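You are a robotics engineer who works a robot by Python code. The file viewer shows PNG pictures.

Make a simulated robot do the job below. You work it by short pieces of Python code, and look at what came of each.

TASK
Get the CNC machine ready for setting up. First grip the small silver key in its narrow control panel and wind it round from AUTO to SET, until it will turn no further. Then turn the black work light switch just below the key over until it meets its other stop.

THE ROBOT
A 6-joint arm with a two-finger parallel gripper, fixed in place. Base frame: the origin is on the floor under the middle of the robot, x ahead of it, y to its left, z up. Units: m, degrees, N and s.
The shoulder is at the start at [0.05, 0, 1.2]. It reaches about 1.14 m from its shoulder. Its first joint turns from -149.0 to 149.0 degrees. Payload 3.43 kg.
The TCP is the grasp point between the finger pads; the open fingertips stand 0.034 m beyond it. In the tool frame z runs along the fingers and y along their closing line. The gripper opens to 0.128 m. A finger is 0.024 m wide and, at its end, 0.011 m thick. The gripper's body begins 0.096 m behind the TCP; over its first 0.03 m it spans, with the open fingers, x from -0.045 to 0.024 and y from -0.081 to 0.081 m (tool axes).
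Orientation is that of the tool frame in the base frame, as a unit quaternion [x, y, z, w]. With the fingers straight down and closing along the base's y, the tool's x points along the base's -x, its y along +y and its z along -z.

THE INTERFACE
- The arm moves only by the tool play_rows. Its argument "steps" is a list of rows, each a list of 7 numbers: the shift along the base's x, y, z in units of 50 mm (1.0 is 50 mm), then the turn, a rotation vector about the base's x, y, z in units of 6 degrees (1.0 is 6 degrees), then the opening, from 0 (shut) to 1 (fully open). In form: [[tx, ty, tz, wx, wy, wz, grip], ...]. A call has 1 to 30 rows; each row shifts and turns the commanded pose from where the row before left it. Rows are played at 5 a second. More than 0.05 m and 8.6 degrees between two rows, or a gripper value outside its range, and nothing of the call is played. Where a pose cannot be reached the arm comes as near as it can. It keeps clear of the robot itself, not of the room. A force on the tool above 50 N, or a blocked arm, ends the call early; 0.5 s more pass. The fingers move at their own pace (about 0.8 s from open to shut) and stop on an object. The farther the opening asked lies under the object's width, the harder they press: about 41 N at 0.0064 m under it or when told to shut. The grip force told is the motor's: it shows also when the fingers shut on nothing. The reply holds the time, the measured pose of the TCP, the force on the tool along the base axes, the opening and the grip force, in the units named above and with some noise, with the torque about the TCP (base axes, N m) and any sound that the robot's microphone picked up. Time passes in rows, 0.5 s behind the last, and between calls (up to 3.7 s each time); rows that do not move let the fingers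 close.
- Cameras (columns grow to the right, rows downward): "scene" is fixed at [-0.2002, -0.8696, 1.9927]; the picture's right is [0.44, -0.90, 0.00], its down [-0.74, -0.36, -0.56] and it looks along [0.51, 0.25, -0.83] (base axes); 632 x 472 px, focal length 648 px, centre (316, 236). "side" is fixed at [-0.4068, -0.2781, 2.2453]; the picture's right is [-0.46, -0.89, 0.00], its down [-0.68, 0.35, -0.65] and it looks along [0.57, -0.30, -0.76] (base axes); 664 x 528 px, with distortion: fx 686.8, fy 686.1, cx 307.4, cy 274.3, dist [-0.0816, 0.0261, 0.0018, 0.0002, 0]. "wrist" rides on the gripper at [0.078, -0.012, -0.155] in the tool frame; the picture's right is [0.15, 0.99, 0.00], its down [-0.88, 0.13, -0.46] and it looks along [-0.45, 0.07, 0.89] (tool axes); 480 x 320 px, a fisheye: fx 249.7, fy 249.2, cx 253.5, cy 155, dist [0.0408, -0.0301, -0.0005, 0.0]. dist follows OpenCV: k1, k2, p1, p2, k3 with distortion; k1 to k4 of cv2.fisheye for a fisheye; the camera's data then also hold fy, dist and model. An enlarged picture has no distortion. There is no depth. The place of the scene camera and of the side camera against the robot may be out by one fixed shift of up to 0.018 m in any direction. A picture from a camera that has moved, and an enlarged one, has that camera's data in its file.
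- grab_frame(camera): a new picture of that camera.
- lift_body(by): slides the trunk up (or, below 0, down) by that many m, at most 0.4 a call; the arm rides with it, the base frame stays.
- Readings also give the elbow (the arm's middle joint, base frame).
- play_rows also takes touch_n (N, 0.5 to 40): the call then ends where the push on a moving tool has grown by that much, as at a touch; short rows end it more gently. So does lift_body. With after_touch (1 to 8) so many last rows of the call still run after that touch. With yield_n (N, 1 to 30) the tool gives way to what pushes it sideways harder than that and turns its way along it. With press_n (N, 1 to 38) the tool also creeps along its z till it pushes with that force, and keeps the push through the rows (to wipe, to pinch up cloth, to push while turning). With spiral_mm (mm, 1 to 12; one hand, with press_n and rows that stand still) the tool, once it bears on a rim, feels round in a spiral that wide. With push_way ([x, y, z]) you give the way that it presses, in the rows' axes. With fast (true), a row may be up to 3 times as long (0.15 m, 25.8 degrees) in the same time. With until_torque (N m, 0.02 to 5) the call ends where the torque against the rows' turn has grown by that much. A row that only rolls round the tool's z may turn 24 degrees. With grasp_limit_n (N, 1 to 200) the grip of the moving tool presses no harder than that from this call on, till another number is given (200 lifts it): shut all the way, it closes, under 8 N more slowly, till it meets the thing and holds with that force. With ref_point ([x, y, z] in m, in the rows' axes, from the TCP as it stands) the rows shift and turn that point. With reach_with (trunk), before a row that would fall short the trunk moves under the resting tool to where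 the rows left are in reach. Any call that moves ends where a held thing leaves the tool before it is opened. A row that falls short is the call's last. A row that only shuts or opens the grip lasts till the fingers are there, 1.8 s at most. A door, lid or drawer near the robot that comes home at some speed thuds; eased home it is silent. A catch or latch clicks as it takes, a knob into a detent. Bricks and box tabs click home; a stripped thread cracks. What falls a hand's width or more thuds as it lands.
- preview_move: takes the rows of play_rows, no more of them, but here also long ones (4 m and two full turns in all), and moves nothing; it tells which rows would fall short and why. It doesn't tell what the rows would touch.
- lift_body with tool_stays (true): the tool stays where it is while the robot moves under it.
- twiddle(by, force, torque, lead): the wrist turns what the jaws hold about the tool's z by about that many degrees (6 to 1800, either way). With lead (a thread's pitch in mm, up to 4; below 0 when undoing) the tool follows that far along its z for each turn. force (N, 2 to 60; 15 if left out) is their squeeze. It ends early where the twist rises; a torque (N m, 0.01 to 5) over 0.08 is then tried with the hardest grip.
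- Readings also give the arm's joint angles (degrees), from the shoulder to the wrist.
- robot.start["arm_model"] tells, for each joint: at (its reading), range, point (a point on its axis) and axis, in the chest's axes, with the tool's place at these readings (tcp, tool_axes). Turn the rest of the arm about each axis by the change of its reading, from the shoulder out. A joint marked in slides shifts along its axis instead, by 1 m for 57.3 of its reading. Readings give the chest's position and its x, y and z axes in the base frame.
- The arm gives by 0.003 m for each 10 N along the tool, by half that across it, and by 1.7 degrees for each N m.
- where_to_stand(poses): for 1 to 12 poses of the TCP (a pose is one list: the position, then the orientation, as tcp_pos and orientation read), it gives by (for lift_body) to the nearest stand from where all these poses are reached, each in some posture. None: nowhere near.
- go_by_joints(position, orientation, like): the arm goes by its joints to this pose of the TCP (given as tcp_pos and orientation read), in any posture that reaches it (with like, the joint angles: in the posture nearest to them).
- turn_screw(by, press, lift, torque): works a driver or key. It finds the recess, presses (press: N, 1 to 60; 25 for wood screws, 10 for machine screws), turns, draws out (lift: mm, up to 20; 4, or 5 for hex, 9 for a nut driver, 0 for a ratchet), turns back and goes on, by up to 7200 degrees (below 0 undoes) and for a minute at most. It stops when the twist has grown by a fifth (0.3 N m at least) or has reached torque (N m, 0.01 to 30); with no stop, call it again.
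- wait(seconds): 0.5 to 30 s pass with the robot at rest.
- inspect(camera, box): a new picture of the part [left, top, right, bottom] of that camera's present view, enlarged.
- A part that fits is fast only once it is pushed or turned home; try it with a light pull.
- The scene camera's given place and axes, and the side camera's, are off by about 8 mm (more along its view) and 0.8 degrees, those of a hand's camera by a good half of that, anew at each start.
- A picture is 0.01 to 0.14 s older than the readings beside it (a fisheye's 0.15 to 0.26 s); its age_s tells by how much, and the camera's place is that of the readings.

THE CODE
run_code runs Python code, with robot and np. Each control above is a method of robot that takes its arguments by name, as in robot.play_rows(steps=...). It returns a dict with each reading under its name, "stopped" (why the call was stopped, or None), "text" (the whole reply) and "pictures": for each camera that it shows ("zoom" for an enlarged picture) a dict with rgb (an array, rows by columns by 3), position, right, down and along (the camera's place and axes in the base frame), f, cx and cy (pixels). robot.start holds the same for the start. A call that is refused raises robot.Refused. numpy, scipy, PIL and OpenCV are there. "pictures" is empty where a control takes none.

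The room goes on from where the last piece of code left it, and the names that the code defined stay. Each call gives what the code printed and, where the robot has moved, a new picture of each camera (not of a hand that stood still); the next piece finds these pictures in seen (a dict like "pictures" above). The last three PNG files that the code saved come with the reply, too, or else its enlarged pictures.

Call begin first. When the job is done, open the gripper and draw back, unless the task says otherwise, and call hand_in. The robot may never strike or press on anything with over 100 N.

Request:
begin()

```text
The code runs in /workdir/runs/start0.
time: 0.0
tcp_pos: [0.7444, -0.3472, 1.1142]
orientation: [0.0, 1.0, 0.0, 0.0]
wrist_force: [-0.4, -0.6, 0.0]
torque: [0.03, -0.01, -0.04]
grip_width: 0.128
gripper_force: 0.0
joint angles: [26.5, 101.7, 0.0, 15.6, 0.0, -101.7, -26.5]
elbow: [0.6567, -0.3021, 1.3422]
trunk travel left (down, up): [-0.675, 0.035]
chest position: [0.0005, 0.0004, 1.1992]
chest axes: [[1.0, 0.0, 0.0001], [0.0, 1.0, 0.0], [-0.0001, 0.0, 1.0]]
at 0 s; pictures: scene, wrist, side
```

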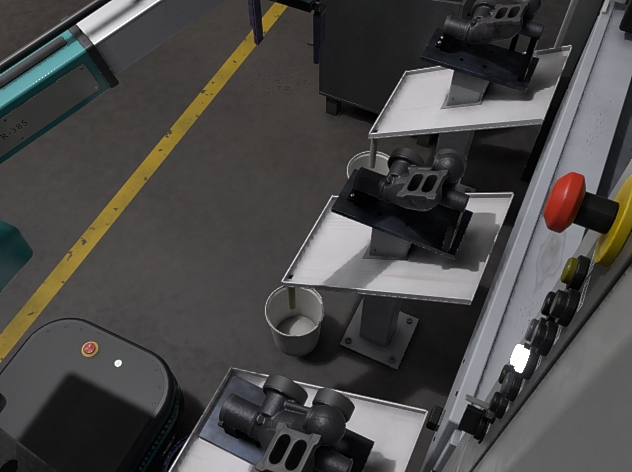

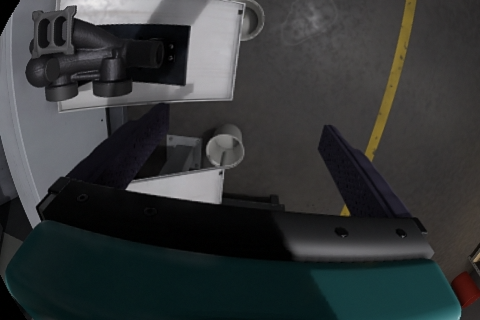

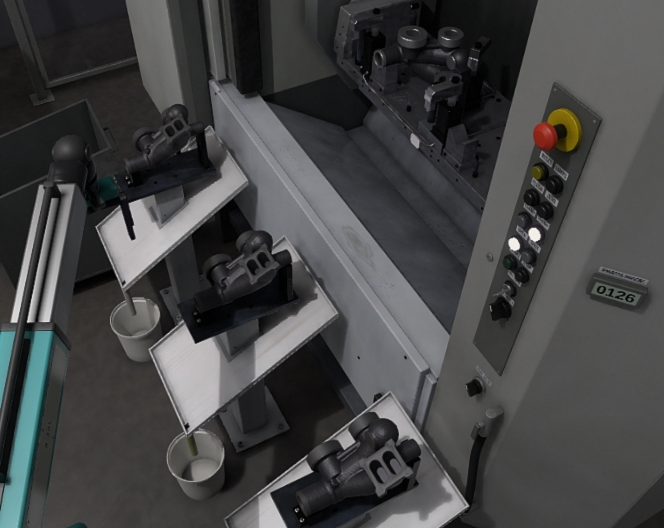

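```python
import json
print(robot.start.keys())
print(robot.start['arm_model'])
for k,v in robot.start['pictures'].items():
    print(k,{a:b for a,b in v.items() if a!='rgb'})
a=robot.inspect(camera='side',box=[460,240,560,350])
b=robot.inspect(camera='scene',box=[410,340,550,460])
c=robot.inspect(camera='side',box=[430,70,630,430])
for r in (a,b,c):
    print(r['text']); print({k:v for k,v in r['pictures']['zoom'].items() if k!='rgb'})
```

```text
dict_keys(['stopped', 'text', 'time', 'tcp_pos', 'orientation', 'wrist_force', 'torque', 'grip_width', 'gripper_force', 'joint angles', 'elbow', 'trunk travel left (down, up)', 'chest position', 'chest axes', 'pictures', 'arm_model'])
{'at': [26.51, 101.65, 0.0, 15.64, -0.01, -101.65, -26.51], 'range': [[-147.0, 147.0], [38.0, 138.0], [0.0, 0.0], [0.0, 22.0], [-164.0, 164.0], [-115.0, 115.0], [-172.0, 172.0]], 'point': [[0.0501, 0.0, -0.1298], [0.0501, 0.0, 0.0002], [0.4006, -0.1749, 0.0809], [0.6573, -0.3029, 0.1401], [0.6573, -0.3029, 0.1401], [0.745, -0.3466, 0.1603], [0.745, -0.3466, 0.0953]], 'axis': [[-0.0001, 0.0, -1.0], [-0.4464, -0.8948, 0.0], [0.0, 0.0, 0.0], [0.8764, -0.4372, 0.202], [0.8764, -0.4372, 0.202], [-0.4464, -0.8948, 0.0001], [-0.0001, -0.0001, -1.0]], 'slides': [False, False, False, True, False, False, False], 'tcp': [0.745, -0.3467, -0.0857], 'tool_axes': [[-1.0, 0.0, 0.0001], [0.0, 1.0, -0.0001], [-0.0001, -0.0001, -1.0]]}
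scene {'position': array([-0.2002, -0.8696,  1.9927]), 'right': array([ 0.4412, -0.8974,  0.    ]), 'down': array([-0.7417, -0.3646, -0.563 ]), 'along': array([ 0.5052,  0.2484, -0.8265]), 'f': 647.8, 'cx': 316.0, 'cy': 236.0, 'age_s': 0.055}
wrist {'position': array([ 0.6671, -0.3588,  1.2664]), 'right': array([-1.452e-01,  9.894e-01, -9.000e-04]), 'down': array([0.8803, 0.1296, 0.4565]), 'along': array([ 0.4518,  0.0655, -0.8898]), 'f': 249.7, 'cx': 253.5, 'cy': 155.0, 'fy': 249.2, 'dist': array([ 0.0408, -0.0301, -0.0005,  0.    ]), 'model': 'fisheye', 'age_s': 0.227}
side {'position': array([-0.4068, -0.2781,  2.2453]), 'right': array([-0.4584, -0.8888,  0.    ]), 'down': array([-0.678 ,  0.3497, -0.6466]), 'along': array([ 0.5746, -0.2964, -0.7629]), 'f': 686.8, 'cx': 307.4, 'cy': 274.3, 'fy': 686.1, 'dist': array([-0.0816,  0.0261,  0.0018,  0.0002,  0.    ]), 'model': 'radial', 'age_s': 0.065}
4.70 times; it has an f, cx and cy of its own
{'position': array([-0.4068, -0.2781,  2.2453]), 'right': array([-0.4584, -0.8888,  0.    ]), 'down': array([-0.678 ,  0.3497, -0.6466]), 'along': array([ 0.5746, -0.2964, -0.7629]), 'f': 3231.2, 'cx': -629.1, 'cy': 163.9, 'age_s': 0.065}
3.93 times; it has an f, cx and cy of its own
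{'position': array([-0.2002, -0.8696,  1.9927]), 'right': array([ 0.4412, -0.8974,  0.    ]), 'down': array([-0.7417, -0.3646, -0.563 ]), 'along': array([ 0.5052,  0.2484, -0.8265]), 'f': 2547.9, 'cx': -329.1, 'cy': -409.1, 'age_s': 0.055}
1.42 times; it has an f, cx and cy of its own
{'position': array([-0.4068, -0.2781,  2.2453]), 'right': array([-0.4584, -0.8888,  0.    ]), 'down': array([-0.678 ,  0.3497, -0.6466]), 'along': array([ 0.5746, -0.2964, -0.7629]), 'f': 975.2, 'cx': 137.2, 'cy': 298.2, 'age_s': 0.065}
at 0 s; pictures: 002_zoom.png, 003_zoom.png, 004_zoom.png
```

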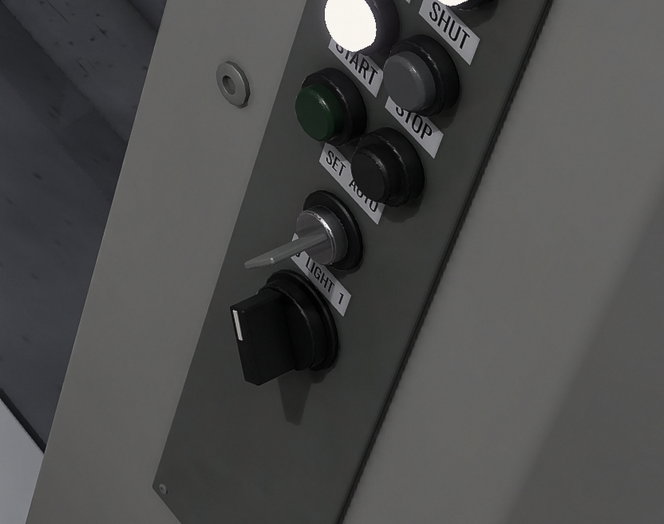

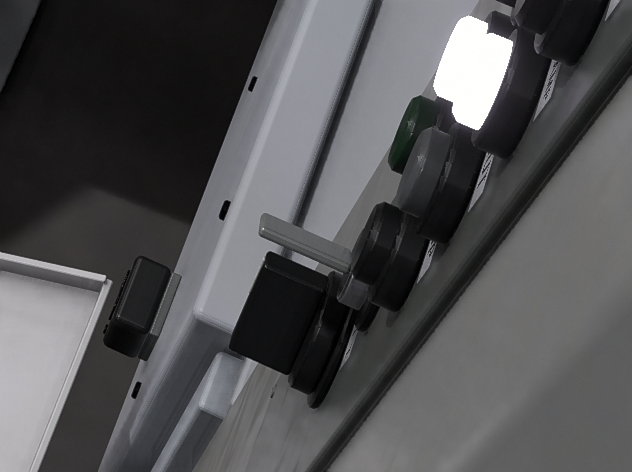

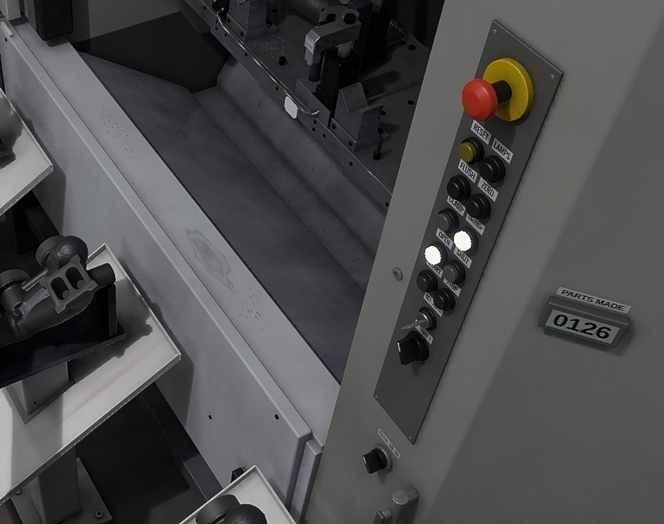

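```python
import cv2
from scipy.spatial.transform import Rotation as R
from PIL import Image
np.set_printoptions(precision=4,suppress=True)
def ray(p,u,v):
    m=p.get('model')
    if m=='fisheye':
        K=np.array([[p['f'],0,p['cx']],[0,p['fy'],p['cy']],[0,0,1.]])
        x,y=cv2.fisheye.undistortPoints(np.array([[[u,v]]],float),K,np.array(p['dist'],float))[0,0]
    elif m=='radial':
        K=np.array([[p['f'],0,p['cx']],[0,p['fy'],p['cy']],[0,0,1.]])
        x,y=cv2.undistortPoints(np.array([[[u,v]]],float),K,np.array(p['dist'],float))[0,0]
    else:
        x,y=(u-p['cx'])/p['f'],(v-p['cy'])/p['f']
    d=x*np.array(p['right'])+y*np.array(p['down'])+np.array(p['along'])
    return np.array(p['position']),d/np.linalg.norm(d)
def tri(*obs):
    A=np.zeros((3,3));b=np.zeros(3);rs=[ray(*o) for o in obs]
    for o,d in rs:
        M=np.eye(3)-np.outer(d,d);A+=M;b+=M@o
    X=np.linalg.solve(A,b)
    return X,np.array([np.linalg.norm(np.cross(X-o,d)) for o,d in rs])
def proj(p,X):
    d=np.array(X)-np.array(p['position'])
    c=np.array([d@p['right'],d@p['down'],d@p['along']])
    m=p.get('model')
    if m=='fisheye':
        K=np.array([[p['f'],0,p['cx']],[0,p['fy'],p['cy']],[0,0,1.]])
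        return cv2.fisheye.projectPoints(c.reshape(1,1,3),np.zeros(3),np.zeros(3),K,np.array(p['dist'],float))[0][0,0]
    if m=='radial':
        K=np.array([[p['f'],0,p['cx']],[0,p['fy'],p['cy']],[0,0,1.]])
        return cv2.projectPoints(c.reshape(1,1,3),np.zeros(3),np.zeros(3),K,np.array(p['dist'],float))[0][0,0]
    return np.array([p['cx']+p['f']*c[0]/c[2],p['cy']+p['f']*c[1]/c[2]])
A=a['pictures']['zoom'];B=b['pictures']['zoom'];C=c['pictures']['zoom']
S0=robot.start['pictures']
print('key tip',tri((A,247,265),(B,263,225)))
print('key base',tri((A,312,238),(B,350,265)))
print('green',tri((A,314,112),(B,405,135)))
print('grey',tri((A,405,82),(B,418,172)))
print('black',tri((A,372,175),(B,370,243)))
print('sw top',tri((A,235,305),(B,268,253)))
print('estop',tri((S0['side'],544,136),(S0['scene'],558,201)))
print('yellow btn',tri((S0['side'],538,173),(S0['scene'],568,270)))
print('low sw',tri((C,370,462),(B,118,305)))
d=robot.inspect(camera='scene',box=[450,150,632,472])
e=robot.inspect(camera='side',box=[440,350,540,460])
```

```text
key tip (array([ 0.101 , -0.905 ,  1.3123]), array([0.0031, 0.0031]))
key base (array([ 0.0971, -0.9295,  1.3191]), array([0.0026, 0.0026]))
green (array([ 0.1121, -0.9267,  1.3752]), array([0.0029, 0.0029]))
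grey (array([ 0.0809, -0.9278,  1.4222]), array([0.0027, 0.0027]))
black (array([ 0.0804, -0.9274,  1.3742]), array([0.0023, 0.0023]))
sw top (array([ 0.1064, -0.9108,  1.2802]), array([0.0019, 0.0019]))
estop (array([ 0.0955, -0.8973,  1.6669]), array([0.0038, 0.0038]))
yellow btn (array([ 0.111 , -0.9276,  1.5788]), array([0.0022, 0.0022]))
low sw (array([ 0.1024, -0.8814,  1.0873]), array([0.0394, 0.0394]))
at 0 s; pictures: 005_zoom.png, 006_zoom.png
```

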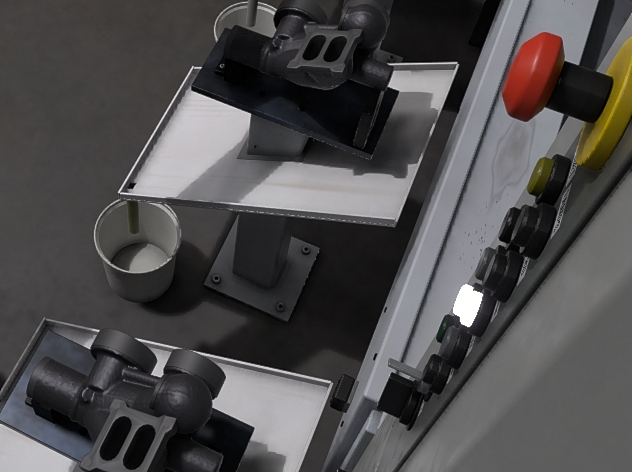

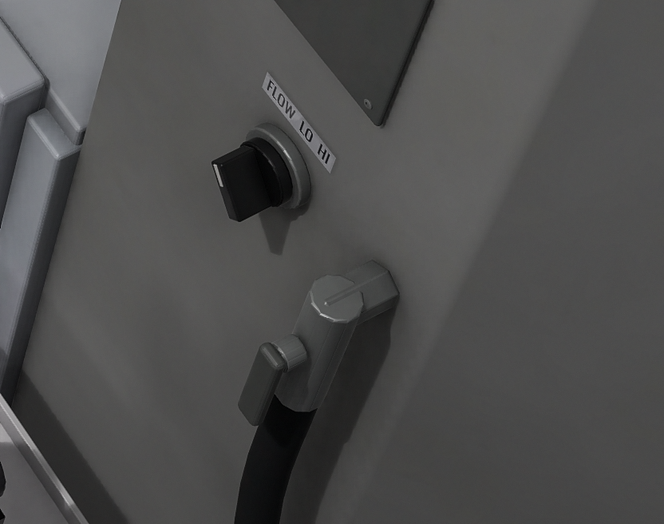

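```python
print('cast3',tri((S0['side'],372,428),(S0['scene'],332,402)))
print('cast3b',tri((S0['side'],388,468),(S0['scene'],288,452)))
print('cast2',tri((S0['side'],258,266),(S0['scene'],422,183)))
print('cast1',tri((S0['side'],178,130),(S0['scene'],505,12)))
st={'r':robot.start}
def pose():
    r=st['r'];return np.array(r['tcp_pos']),R.from_quat(r['orientation'])
def toolR(roll=0,yaw=0,pitch=0):
    # z=-Y, x down (camera below) at roll 0; roll>0 = clockwise seen from robot
    M=np.array([[0,0,-1],[1,0,0],[0,-1,0]],float).T
    return R.from_euler('z',yaw,degrees=True)*R.from_euler('x',pitch,degrees=True)*R.from_matrix(M)*R.from_euler('z',roll,degrees=True)
print(toolR().as_matrix(),np.linalg.det(toolR().as_matrix()))
def rows_to(p0,R0,p1,R1,g,ds=0.04,da=7):
    dp=np.array(p1)-p0; w=(R1*R0.inv()).as_rotvec(degrees=True)
    n=int(max(1,np.ceil(np.linalg.norm(dp)/ds),np.ceil(np.linalg.norm(w)/da)))
    return [list(dp/n/0.05)+list(w/n/6)+[g] for _ in range(n)]
p0,R0=pose()
print(robot.where_to_stand(poses=[[0.097,-0.78,1.32]+list(toolR().as_quat()),[0.097,-0.89,1.32]+list(toolR(30).as_quat()),[0.097,-0.89,1.32]+list(toolR(-60).as_quat())])['text'])
rad=np.array([np.cos(np.radians(26.5)),-np.sin(np.radians(26.5)),0])
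p1=np.array([0.05,0,1.33])+rad*0.80; R1=toolR(0,90-26.5,0)
rows=rows_to(p0,R0,p1,R1,1)
print(len(rows),robot.preview_move(steps=rows)['text'])
```

```text
cast3 (array([ 0.158 , -0.7223,  0.907 ]), array([0.0061, 0.0061]))
cast3b (array([ 0.0486, -0.6968,  0.9331]), array([0.0007, 0.0007]))
cast2 (array([ 0.6676, -0.6907,  0.9296]), array([0.0011, 0.0011]))
cast1 (array([ 1.2299, -0.6883,  0.9757]), array([0.0018, 0.0018]))
[[ 0.  1.  0.]
 [ 0.  0. -1.]
 [-1.  0.  0.]] 1.0
by: 0.0
14 every row is in reach
at 0 s; pictures: scene, wrist, side
```

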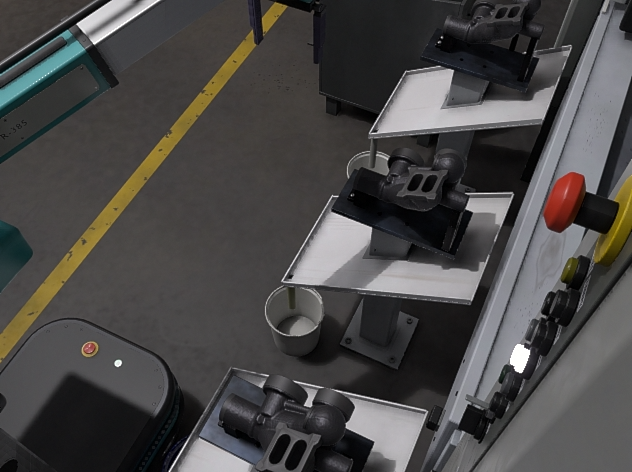

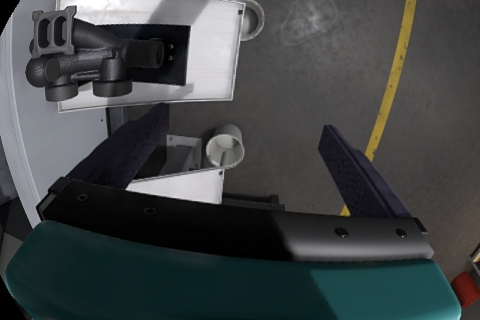

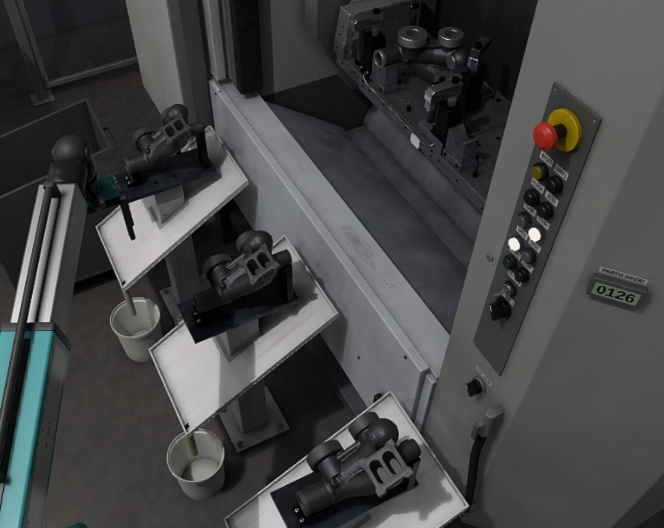

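```python
def show(r):
    st['r']=r
    print('stopped:',r['stopped'],'| t',r['time'],'pos',r['tcp_pos'],'q',r['orientation'],'F',r['wrist_force'],'T',r['torque'],'w',r['grip_width'],'gf',r['gripper_force'],'J',r['joint angles'])
    return r
def play(rows,**k):
    return show(robot.play_rows(steps=[[float(x) for x in r] for r in rows],**k))
r=play(rows)
print(r['text'])
```

```text
stopped: None | t 3.3 pos [0.7665, -0.3564, 1.3306] q [0.161, 0.69, -0.16, 0.687] F [0.2, 0.3, 0.6] T [0.01, -0.05, -0.01] w 0.128 gf 0.1 J [26.7, 103.3, 0.0, 2.8, 2.1, -13.5, -2.0]
time: 3.3
tcp_pos: [0.7665, -0.3564, 1.3306]
orientation: [0.161, 0.69, -0.16, 0.687]
wrist_force: [0.2, 0.3, 0.6]
torque: [0.01, -0.05, -0.01]
grip_width: 0.128
gripper_force: 0.1
joint angles: [26.7, 103.3, 0.0, 2.8, 2.1, -13.5, -2.0]
elbow: [0.4569, -0.2043, 1.3049]
joints allow a turn about the tool's z of: [170.0, -170.0]
trunk travel left (down, up): [-0.675, 0.035]
chest position: [0.0004, 0.0004, 1.1993]
chest axes: [[1.0, 0.0, 0.0002], [0.0, 1.0, 0.0], [-0.0002, 0.0, 1.0]]
at 3 s; pictures: scene, wrist, side
```

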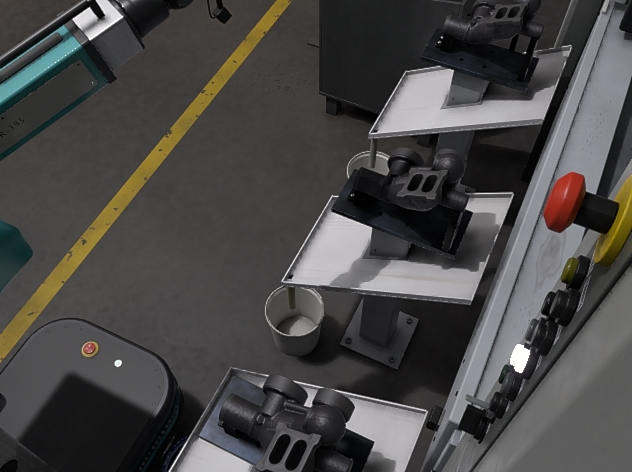

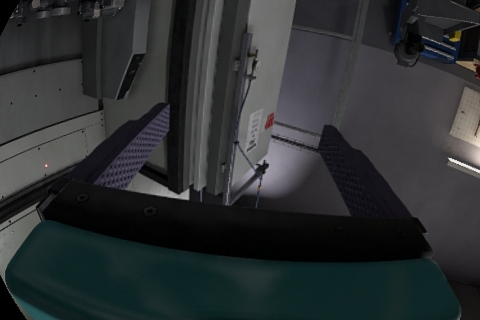

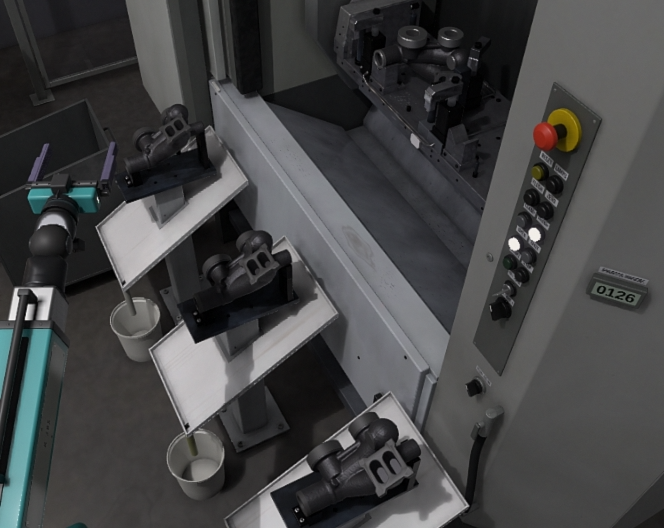

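```python
r=show(robot.lift_body(by=-0.13,tool_stays=True))
p,Rr=pose()
rows=[]
for ang in np.linspace(26.5,86.5,23)[1:]:
    q=np.array([0.05+0.785*np.cos(np.radians(ang)),-0.785*np.sin(np.radians(ang)),1.33])
    Rq=toolR(0,(90-26.5)*(86.5-ang)/60,0)
    rows+=rows_to(p,Rr,q,Rq,1,ds=0.049)
    p,Rr=q,Rq
pv=robot.preview_move(steps=rows)['text'];print(len(rows),pv)
if 'every row' in pv: r=play(rows)
```

```text
stopped: None | t 5.8 pos [0.7661, -0.3562, 1.3307] q [0.16, 0.691, -0.159, 0.687] F [0.6, -0.9, 0.4] T [-0.01, -0.01, 0.0] w 0.128 gf 0.2 J [26.7, 115.2, 0.0, 5.2, 1.1, -25.4, -1.0]
22 every row is in reach
stopped: None | t 10.8 pos [0.0946, -0.7844, 1.3301] q [0.5, 0.497, -0.502, 0.502] F [-0.2, 0.3, -0.1] T [0.02, -0.01, 0.0] w 0.128 gf 0.0 J [85.0, 115.5, 0.0, 4.5, -11.9, -25.5, 11.0]
at 11 s; pictures: scene, wrist, side
```

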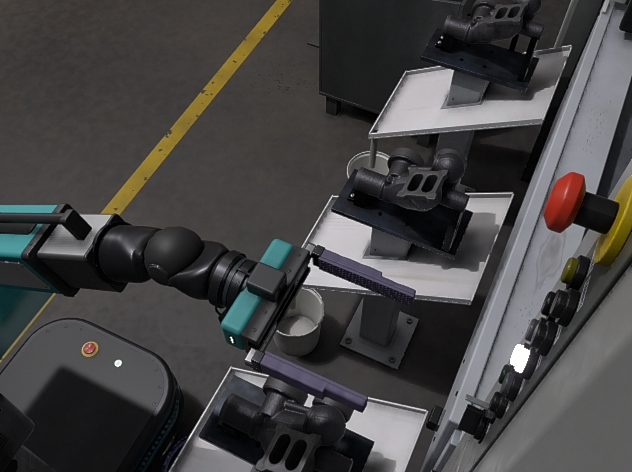

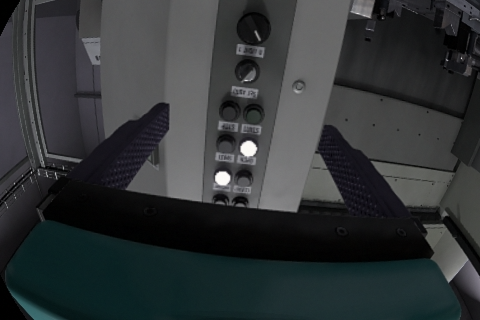

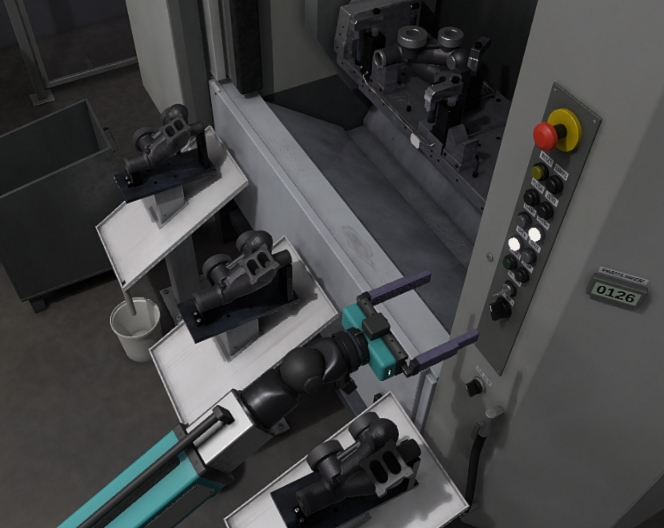

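```python
def zoom(cam,box):
    z=robot.inspect(camera=cam,box=[int(x) for x in box])['pictures']['zoom'];return z
W1=zoom('wrist',[190,5,320,125])
print({k:v for k,v in W1.items() if k!='rgb'})
W1f=seen['wrist']; P1=pose()
print(proj(W1,[0.097,-0.9295,1.319]),proj(W1,[0.101,-0.905,1.3123]))
```

```text
{'position': array([ 0.0845, -0.6292,  1.2498]), 'right': array([ 0.9898, -0.0044, -0.1424]), 'down': array([0.1282, 0.4637, 0.8766]), 'along': array([ 0.0622, -0.886 ,  0.4596]), 'f': 798.6, 'cx': 234.0, 'cy': 566.0, 'age_s': 0.252}
[244.2677 360.1355] [259.1872 359.1884]
at 11 s; pictures: 016_zoom.png
```

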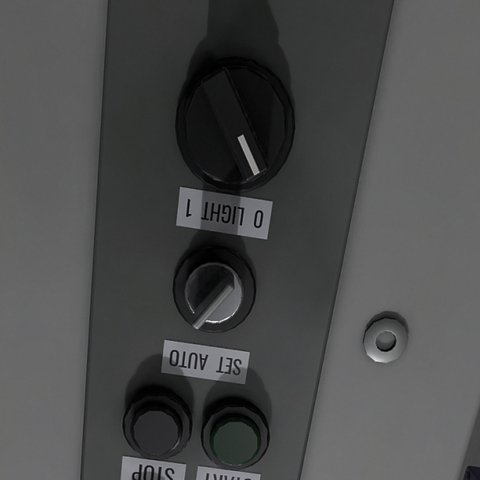

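```python
def goto(p1,R1,g,ds=0.03,da=7,**k):
    p0,R0=pose()
    return play(rows_to(p0,R0,p1,R1,g,ds,da),**k)
K0=np.array([0.085,-0.93,1.295])
views=[]
def view(name,X=None,h=62):
    robot.wait(seconds=0.6)
    f=robot.grab_frame(camera='wrist')
    fp=f['pictures']['wrist']
    u,v=proj(fp,K0+np.array([0,0,-0.005]) if X is None else X)
    u=np.clip(u,h,480-h);v=np.clip(v,h,320-h)
    z=zoom('wrist',[u-h,v-h,u+h,v+h])
    r=robot.wait(seconds=0.5); st['r']=r
    views.append(dict(name=name,z=z,f=fp,p=np.array(r['tcp_pos']),q=np.array(r['orientation'])))
    return z
for roll in (0,70,140):
    goto([0.085,-0.82,1.295],toolR(roll),1)
    view('r%d'%roll)
```

```text
stopped: None | t 11.7 pos [0.0857, -0.8189, 1.2943] q [-0.5, -0.499, 0.501, -0.499] F [0.1, -0.1, 0.0] T [-0.01, 0.02, 0.01] w 0.128 gf 0.0 J [86.3, 111.2, 0.0, 5.5, -10.8, -21.4, 10.0]
stopped: None | t 15.3 pos [0.0862, -0.8218, 1.2942] q [0.698, 0.121, -0.123, 0.695] F [-0.2, 0.6, 0.6] T [-0.02, 0.0, 0.0] w 0.128 gf 0.0 J [86.4, 111.2, 0.0, 5.6, -10.2, -21.6, 79.5]
stopped: None | t 19.0 pos [0.085, -0.8196, 1.2935] q [0.639, -0.3, 0.3, 0.641] F [0.1, -0.2, 0.9] T [0.01, 0.0, 0.0] w 0.128 gf 0.1 J [86.5, 111.2, 0.0, 5.5, -9.6, -21.4, 149.1]
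at 20 s; pictures: scene, wrist, side, 020_zoom.png, 025_zoom.png, 030_zoom.png
```

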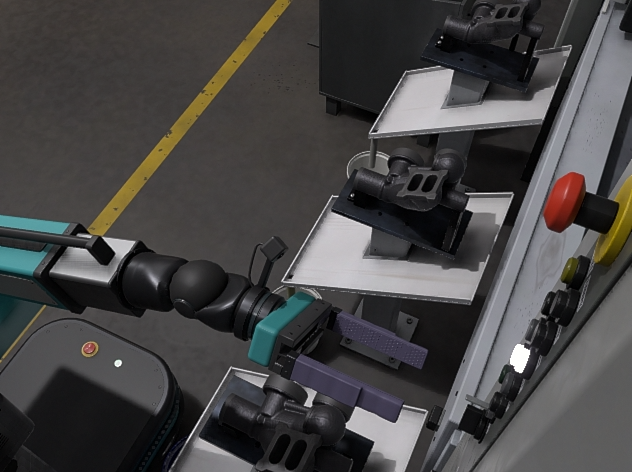

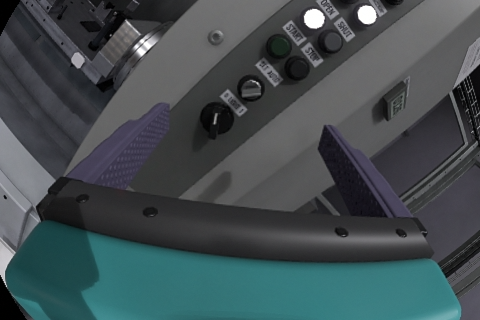

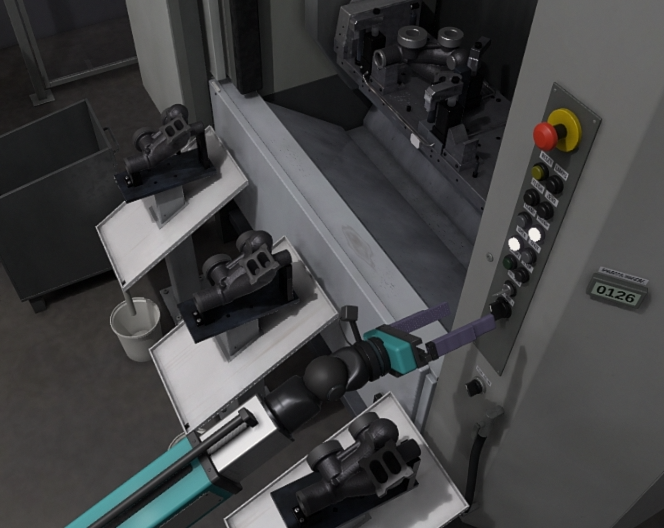

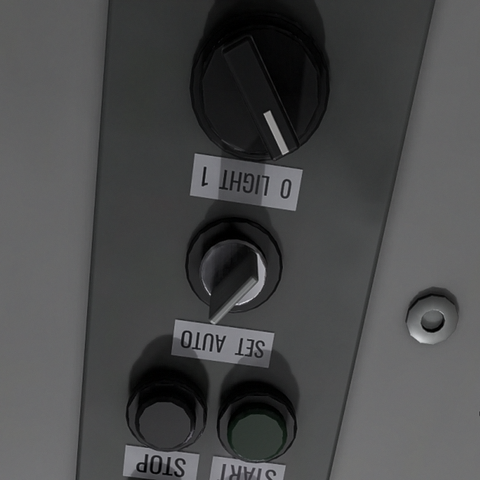

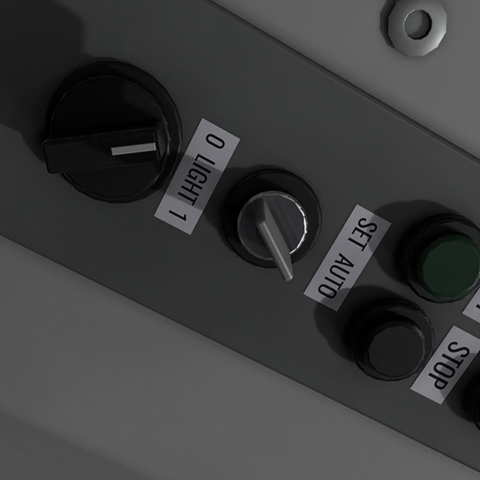

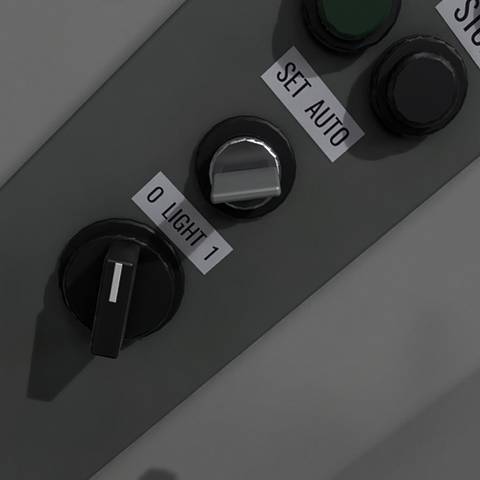

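```python
for roll in (30,-50,-130):
    goto([0.085,-0.82,1.295],toolR(roll),1)
    view('r%d'%roll)
```

```text
stopped: None | t 23.7 pos [0.085, -0.8191, 1.2979] q [0.614, 0.354, -0.354, 0.61] F [0.3, 0.0, -0.2] T [0.01, 0.02, -0.01] w 0.128 gf 0.0 J [86.4, 111.6, 0.0, 5.6, -10.2, -22.1, 39.3]
stopped: None | t 27.6 pos [0.0848, -0.8199, 1.2939] q [0.239, 0.666, -0.664, 0.241] F [-0.9, 0.7, 0.7] T [0.03, 0.0, 0.0] w 0.128 gf 0.0 J [86.5, 111.2, 0.0, 5.5, -8.9, -21.6, -42.0]
stopped: None | t 31.5 pos [0.085, -0.8209, 1.2951] q [0.243, -0.664, 0.665, 0.241] F [0.7, -0.9, 0.4] T [0.01, 0.0, 0.03] w 0.128 gf 0.1 J [86.6, 111.2, 0.0, 5.6, -8.8, -21.4, -121.8]
at 33 s; pictures: scene, wrist, side, 036_zoom.png, 041_zoom.png, 046_zoom.png
```

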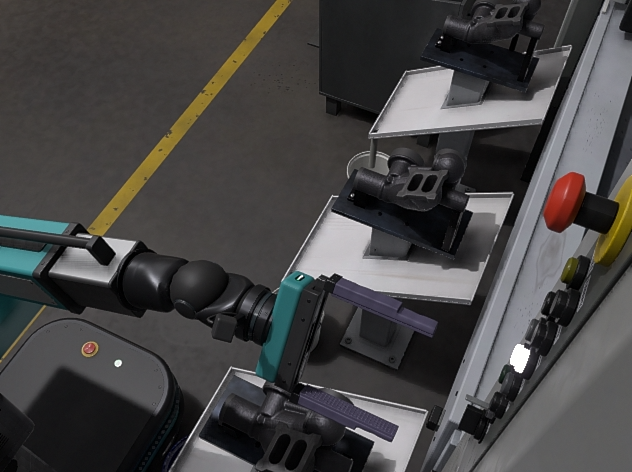

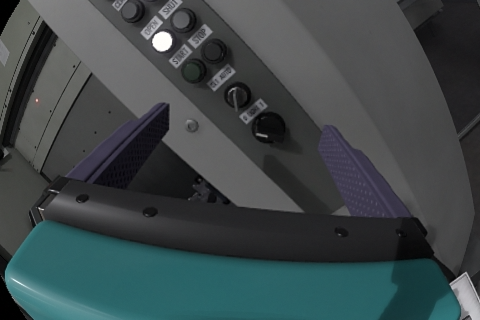

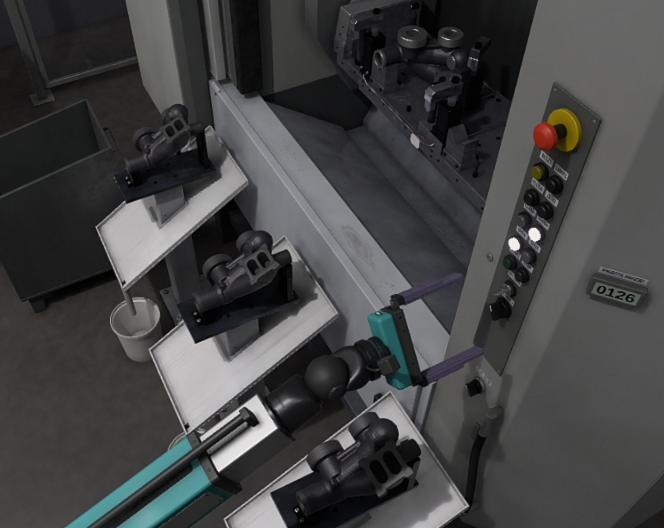

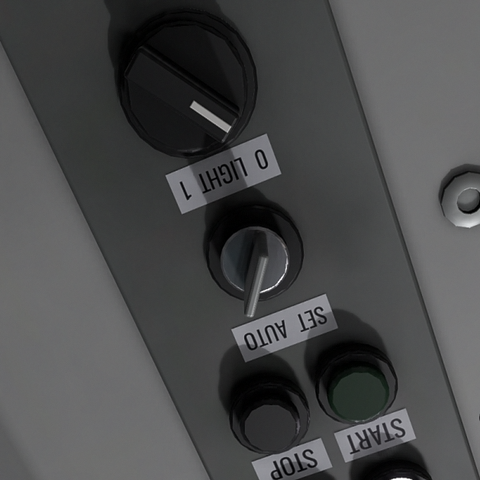

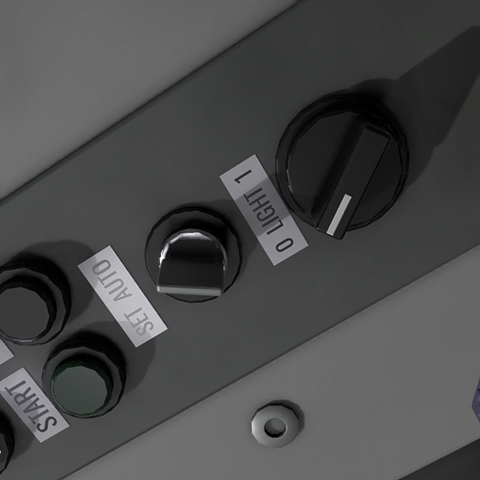

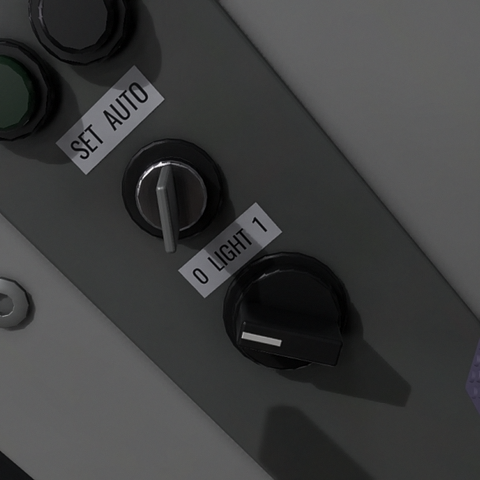

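```python
from scipy.optimize import least_squares
names=['sTL','sTR','sBR','sBL','lTL','lTR','lBR','lBL','mo','mi','kt','kb']
obs=[
 [(246,384),(161,376),(165,340),(251,348),(268,239),(177,227),(181,187),(273,201),(255,173),(241,136),(196,327),(232,289)],
 [(270,365),(172,355),(175,320),(275,333),(296,211),(191,195),(194,154),(302,169),(284,153),(267,112),(213,321),(254,280)],
 [(391,220),(336,311),(304,294),(357,205),(240,137),(190,235),(154,217),(203,118),(156,149),(112,151),(290,279),(263,224)],
 [(293,46),(364,135),(333,162),(261,76),(160,171),(233,250),(205,275),(132,197),(118,264),(113,303),(280,192),(211,198)],
 [(339,330),(244,362),(232,328),(326,294),(281,173),(181,213),(165,175),(267,134),(230,129),(192,104),(248,315),(263,260)],
 [(137,347),(78,265),(110,245),(167,328),(274,265),(219,176),(254,154),(308,245),(331,234),(348,195),(157,290),(221,293)],
 [(56,143),(134,66),(164,98),(86,175),(178,269),(256,202),(282,232),(204,298),(242,337),(281,342),(167,187),(170,251)]]
Z=[W1]+[v['z'] for v in views]
def corr(p,x):
    M=np.array([p['right'],p['down'],p['along']]).T
    M2=M@R.from_rotvec(x[3:6]).as_matrix()
    q=dict(p);q['position']=np.array(p['position'])+M@x[:3];q['right'],q['down'],q['along']=M2.T
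    return q
X0=np.array([tri(*[(Z[i],*obs[i][j]) for i in range(7)])[0] for j in range(12)])
def res(x):
    out=[];X=x[6:42].reshape(-1,3);D=x[42:].reshape(-1,6)
    for i in range(7):
        p=corr(Z[i],x[:6]+D[i])
        for j in range(12): out+=list((proj(p,X[j])-obs[i][j])/(1.0 if j<10 else 2))
    out+=list(x[:3]/0.004)+list(x[3:6]/np.radians(0.5))
    out+=list((D[:,:3]/0.0003).ravel())+list((D[:,3:]/np.radians(0.06)).ravel())
    return np.array(out)
s=least_squares(res,np.r_[np.zeros(6),X0.ravel(),np.zeros(42)],x_scale=1e-3)
HE=s.x[:6];X=s.x[6:42].reshape(-1,3)
cov=np.linalg.inv(s.jac.T@s.jac);sd=np.sqrt(np.diag(cov))
print('HE',HE[:3],np.degrees(HE[3:]),'sd',sd[:3],np.degrees(sd[3:6]),'rms',np.sqrt(np.mean(s.fun[:168]**2)))
for n,x,x0,e in zip(names,X,X0,sd[6:42].reshape(-1,3)):print(n,x,x0,e)
c=X[:8].mean(0);u,sv,vt=np.linalg.svd(X[:8]-c);print('normal',vt[2],sv)
print('key mid',(X[10]+X[11])/2,'angle',np.degrees(np.arctan2(-(X[10]-X[11])[0],(X[10]-X[11])[2])),np.linalg.norm(X[10]-X[11]))
print('mark angle',np.degrees(np.arctan2(-(X[8]-X[9])[0],(X[8]-X[9])[2])))
```

```text
HE [0.0037 0.0047 0.002 ] [-0.2463  0.5365  0.3733] sd [0.0009 0.0024 0.0036] [0.2909 0.2341 0.3709] rms 0.8341351074638758
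sTL [ 0.1086 -0.955   1.3401] [ 0.1075 -0.9785  1.3427] [0.0005 0.0055 0.0006]
sTR [ 0.0738 -0.9538  1.3399] [ 0.0701 -0.9768  1.3426] [0.0004 0.0055 0.0006]
sBR [ 0.0738 -0.955   1.3271] [ 0.0701 -0.9782  1.3287] [0.0004 0.0055 0.0004]
sBL [ 0.1084 -0.9545  1.3269] [ 0.1073 -0.9778  1.3284] [0.0004 0.0055 0.0005]
lTL [ 0.1086 -0.9551  1.2841] [ 0.1074 -0.9783  1.2825] [0.0004 0.0055 0.0003]
lTR [ 0.0739 -0.9542  1.2841] [ 0.0701 -0.9771  1.2824] [0.0003 0.0055 0.0003]
lBR [ 0.0738 -0.9539  1.271 ] [ 0.07   -0.9768  1.2684] [0.0003 0.0055 0.0004]
lBL [ 0.1085 -0.9548  1.2711] [ 0.1074 -0.9779  1.2684] [0.0004 0.0055 0.0004]
mo [ 0.0999 -0.9233  1.2618] [ 0.0982 -0.9437  1.2586] [0.0004 0.0053 0.0005]
mi [ 0.0929 -0.9244  1.2518] [ 0.0907 -0.9449  1.2477] [0.0004 0.0053 0.0006]
kt [ 0.0855 -0.9181  1.3126] [ 0.0828 -0.9383  1.3132] [0.0003 0.0053 0.0004]
kb [ 0.0965 -0.9172  1.2978] [ 0.0946 -0.937   1.2973] [0.0003 0.0053 0.0003]
normal [0.0184 0.9998 0.0012] [0.0812 0.0491 0.001 ]
key mid [ 0.091  -0.9176  1.3052] angle 36.59374612739121 0.01846756304173719
mark angle -34.822315975442436
at 33 s; pictures: none, as the robot has not moved
```

```python
K0=np.array([0.091,-0.945,1.30])
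goto([0.04,-0.815,1.305],toolR(-90,22,0),1); view('a')
goto([0.15,-0.80,1.305],toolR(-90,0,0),1); view('b')
goto([0.13,-0.83,1.305],toolR(-90,-28,0),1); view('c')
```

```text
stopped: None | t 34.4 pos [0.0398, -0.8142, 1.3061] q [0.134, -0.693, 0.696, -0.133] F [-0.1, 0.1, 0.4] T [0.02, -0.02, -0.01] w 0.128 gf 0.0 J [99.8, 111.5, 0.0, 6.8, 59.5, -37.5, -143.5]
stopped: None | t 37.1 pos [0.151, -0.8021, 1.3043] q [0.002, 0.708, -0.706, 0.001] F [-0.1, 0.2, -0.1] T [0.03, -0.02, 0.01] w 0.128 gf 0.2 J [79.6, 112.5, 0.0, 5.2, -25.6, -24.8, -66.4]
stopped: None | t 39.5 pos [0.1292, -0.8285, 1.3042] q [-0.169, -0.685, 0.687, 0.172] F [-0.3, 0.5, 0.0] T [0.01, 0.02, -0.01] w 0.128 gf 0.1 J [72.3, 110.0, 0.0, 9.2, -71.6, -48.9, -27.1]
at 41 s; pictures: scene, wrist, side, 052_zoom.png, 057_zoom.png, 062_zoom.png
```

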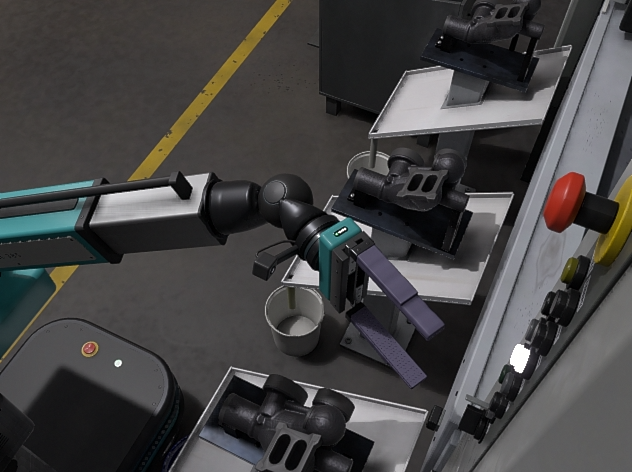

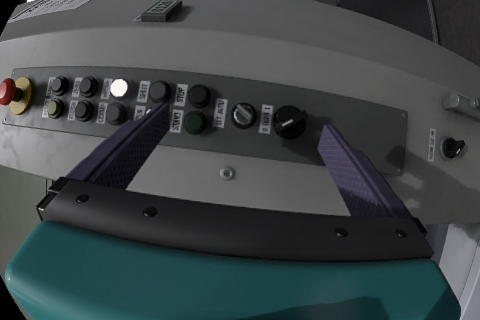

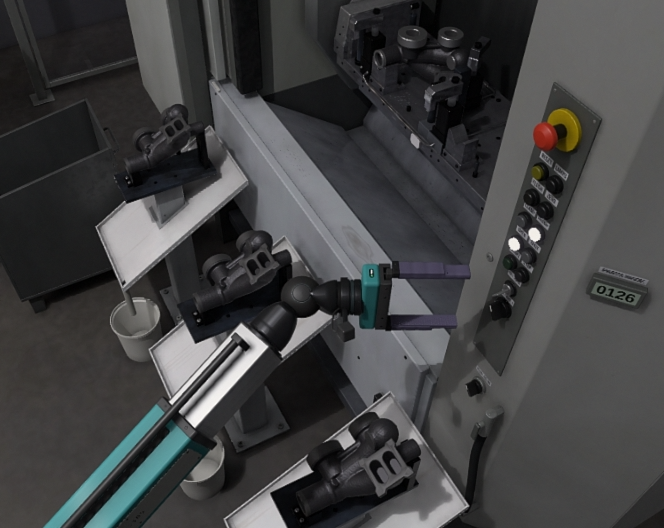

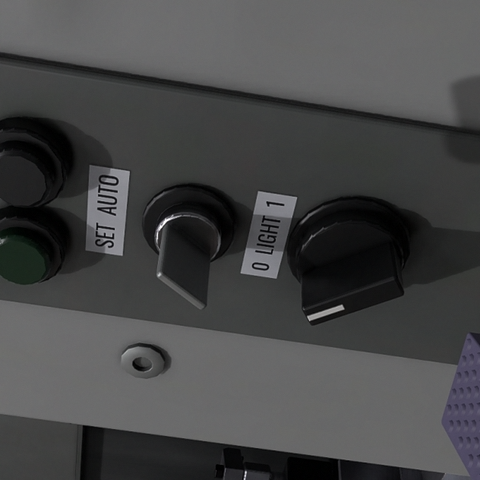

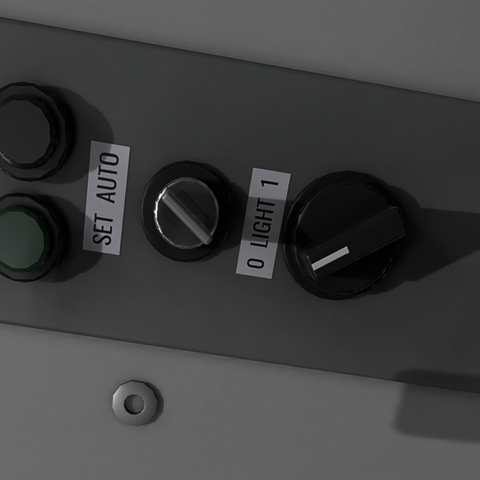

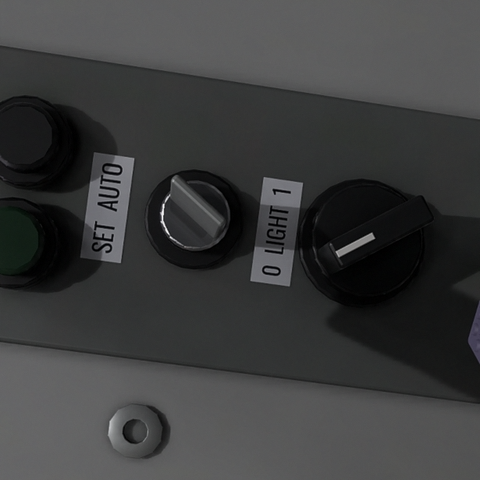

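```python
obs+=[
 [(86,251),(89,165),(130,170),(122,256),(241,274),(258,191),(298,196),(277,278),(308,319),(343,309),(158,275),(204,307)],
 [(82,250),(91,141),(130,146),(120,255),(235,274),(253,168),(291,173),(273,279),(313,266),(349,251),(164,197),(210,240)],
 [(80,258),(94,152),(135,157),(121,264),(250,282),(263,177),(303,182),(290,287),(336,253),(373,237),(175,177),(224,223)]]
Z=[W1]+[v['z'] for v in views];N=len(Z)
def res(x):
    out=[];X=x[6:42].reshape(-1,3);D=x[42:].reshape(-1,6)
    for i in range(N):
        p=corr(Z[i],x[:6]+D[i])
        for j in range(12): out+=list((proj(p,X[j])-obs[i][j])/(1.0 if j<10 else 2))
    out+=list(x[:3]/0.004)+list(x[3:6]/np.radians(0.5))
    out+=list((D[:,:3]/0.0003).ravel())+list((D[:,3:]/np.radians(0.06)).ravel())
    return np.array(out)
s=least_squares(res,np.r_[HE,X.ravel(),np.zeros(6*N)],x_scale=1e-3)
HE=s.x[:6];X=s.x[6:42].reshape(-1,3)
cov=np.linalg.inv(s.jac.T@s.jac);sd=np.sqrt(np.diag(cov))
print('HE',HE[:3],np.degrees(HE[3:]),'sd',sd[:3],np.degrees(sd[3:6]),'rms',np.sqrt(np.mean(s.fun[:24*N]**2)))
print(s.x[42:].reshape(-1,6)*np.array([1000]*3+[57.3]*3))
for n,x,e in zip(names,X,sd[6:42].reshape(-1,3)):print(n,x,e)
c=X[:8].mean(0);u,sv,vt=np.linalg.svd(X[:8]-c);print('normal',vt[2],sv)
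print('key mid',(X[10]+X[11])/2,'angle',np.degrees(np.arctan2(-(X[10]-X[11])[0],(X[10]-X[11])[2])),np.linalg.norm(X[10]-X[11]))
print('mark angle',np.degrees(np.arctan2(-(X[8]-X[9])[0],(X[8]-X[9])[2])))
ZC=[corr(Z[i],HE+s.x[42:].reshape(-1,6)[i]) for i in range(N)]
# barrel face centre, bezel centres, knob far end
print('barrel face',tri((ZC[1],233,271),(ZC[2],273,226),(ZC[4],254,259),(ZC[6],171,197),(ZC[8],187,213),(ZC[9],195,214)))
print('knob tail',tri((ZC[1],236,42),(ZC[2],46,156),(ZC[3],104,356),(ZC[4],137,56),(ZC[5],379,130),(ZC[8],403,221),(ZC[9],428,206)))
print('knob head',tri((ZC[1],286,156),(ZC[2],160,149),(ZC[3],119,261),(ZC[4],233,131),(ZC[5],329,237),(ZC[8],310,267),(ZC[9],333,254)))
print('washer',tri((ZC[0],385,340),(ZC[1],432,319),(ZC[2],418,26),(ZC[5],275,427),(ZC[8],134,404),(ZC[9],135,432),(ZC[7],142,363)))
```

```text
HE [ 0.0039  0.0063 -0.0016] [-0.5141  0.4318  0.4438] sd [0.0007 0.0009 0.0016] [0.1568 0.1712 0.2444] rms 0.8257891585184073
[[ 0.1016 -0.2171 -0.031   0.0547  0.0065  0.036 ]
 [ 0.0626  0.0165 -0.1148 -0.0001 -0.0056  0.0265]
 [-0.0586  0.0879 -0.1363 -0.0222  0.0001  0.0202]
 [ 0.0943  0.2167 -0.0455 -0.0363  0.0166 -0.009 ]
 [ 0.167  -0.1627  0.0794  0.0389  0.0437 -0.03  ]
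 [-0.1555  0.0492 -0.0352 -0.0127 -0.0288 -0.0071]
 [ 0.3307  0.0316  0.0231 -0.0071  0.0769  0.0024]
 [ 0.3331  0.0648  0.0376 -0.0103  0.0623  0.0129]
 [-0.1473 -0.0062  0.2237 -0.0184 -0.0246 -0.0097]
 [-0.7059 -0.0454 -0.0098  0.0061 -0.1409 -0.0359]]
sTL [ 0.1081 -0.9459  1.3393] [0.0003 0.0009 0.0003]
sTR [ 0.0738 -0.9452  1.3392] [0.0003 0.0009 0.0003]
sBR [ 0.0737 -0.946   1.3264] [0.0002 0.0009 0.0003]
sBL [ 0.1079 -0.9456  1.3263] [0.0002 0.0009 0.0003]
lTL [ 0.1082 -0.9459  1.2842] [0.0002 0.0009 0.0002]
lTR [ 0.074  -0.9455  1.2842] [0.0002 0.0009 0.0002]
lBR [ 0.0738 -0.9455  1.2712] [0.0002 0.0009 0.0002]
lBL [ 0.1081 -0.9458  1.2712] [0.0002 0.0009 0.0003]
mo [ 0.0996 -0.9159  1.2623] [0.0002 0.0008 0.0003]
mi [ 0.0929 -0.9161  1.2522] [0.0003 0.0008 0.0003]
kt [ 0.0855 -0.9102  1.3124] [0.0002 0.0009 0.0003]
kb [ 0.0962 -0.9099  1.2975] [0.0002 0.001  0.0002]
normal [ 0.0071  1.     -0.0003] [0.0801 0.0485 0.0006]
key mid [ 0.0908 -0.9101  1.3049] angle 35.85443750863545 0.018349464973638627
mark angle -33.747751295260386
barrel face (array([ 0.0907, -0.9374,  1.3046]), array([0.0003, 0.0004, 0.0003, 0.0005, 0.0001, 0.0004]))
knob tail (array([ 0.0822, -0.919 ,  1.2362]), array([0.0001, 0.0003, 0.0006, 0.0015, 0.0002, 0.0002, 0.0009]))
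knob head (array([ 0.1001, -0.9161,  1.2631]), array([0.0002, 0.0006, 0.0004, 0.0005, 0.0004, 0.0004, 0.0003]))
washer (array([ 0.161 , -0.9478,  1.3151]), array([0.0005, 0.0004, 0.0004, 0.0002, 0.0005, 0.0005, 0.0001]))
at 41 s; pictures: none, as the robot has not moved
```

```python
KEY=np.array([0.0908,-0.910,1.3049]); SW=np.array([0.091,-0.916,1.2495])
def meas(n=3):
    rs=[robot.wait(seconds=0.5) for _ in range(n)];st['r']=dict(rs[-1])
    p=np.mean([r['tcp_pos'] for r in rs],0);Q=R.from_quat([r['orientation'] for r in rs]).mean()
    F=np.mean([r['wrist_force'] for r in rs],0);T=np.mean([r['torque'] for r in rs],0)
    st['r']['tcp_pos']=list(p);st['r']['orientation']=list(Q.as_quat())
    e=(toolR().inv()*Q);z=Q.apply([0,0,1]);y=Q.apply([0,1,0])
    roll=np.degrees(np.arctan2(y[2],y[0]))
    print('  meas p',p,'z',z,'roll %.1f'%roll,'F',F.round(1),'T',T.round(3),'w',rs[-1]['grip_width'])
    return p,Q,F,T,roll
g=0.02/0.128
goto([0.091,-0.83,1.305],toolR(-30),g)
goto([0.0908,-0.861,1.3049],toolR(36),g)
meas()
goto([0.0908,-0.861,1.3049],toolR(36),g)
meas()
z1=view('pre',KEY,45)
zc=corr(z1,HE);p,Q=pose()
for sy in (-1,1):
    for sx in (-1,1): print(sx,sy,proj(zc,p+Q.apply([0.012*sx,0.01*sy,0.034])))
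print(proj(zc,X[10]),proj(zc,X[11]))
```

```text
stopped: None | t 43.0 pos [0.0924, -0.828, 1.3065] q [0.356, 0.612, -0.611, 0.355] F [-1.4, 0.8, 0.2] T [-0.02, -0.01, 0.02] w 0.0192 gf 0.0 J [85.8, 112.0, 0.0, 6.3, -11.2, -22.5, -19.4]
stopped: None | t 45.4 pos [0.0908, -0.8623, 1.3035] q [0.629, 0.32, -0.323, 0.631] F [1.2, 1.2, 0.2] T [-0.01, 0.03, -0.02] w 0.0192 gf 0.1 J [86.1, 110.5, 0.0, 8.0, -11.6, -20.7, 46.8]
  meas p [ 0.0904 -0.8619  1.3039] z [-0.0044 -1.      0.0038] roll 35.8 F [-0.1  0.1 -0. ] T [-0.01  -0.003  0.007] w 0.0192
stopped: None | t 47.4 pos [0.0905, -0.8599, 1.3051] q [0.63, 0.321, -0.318, 0.632] F [-0.9, 0.3, 0.3] T [-0.01, 0.03, -0.01] w 0.0192 gf 0.0 J [86.4, 110.8, 0.0, 7.9, -9.3, -21.0, 44.9]
  meas p [ 0.0905 -0.8601  1.305 ] z [ 0.007  -1.      0.0012] roll 36.2 F [-0.2 -0.4 -0.1] T [0.007 0.003 0.   ] w 0.0192
-1 -1 [140.2439 296.8364]
1 -1 [156.5469 157.2496]
-1 1 [260.4795 312.1161]
1 1 [283.216  174.3899]
[204.2596 251.4182] [217.6548 151.4659]
at 50 s; pictures: scene, wrist, side, 076_zoom.png
```

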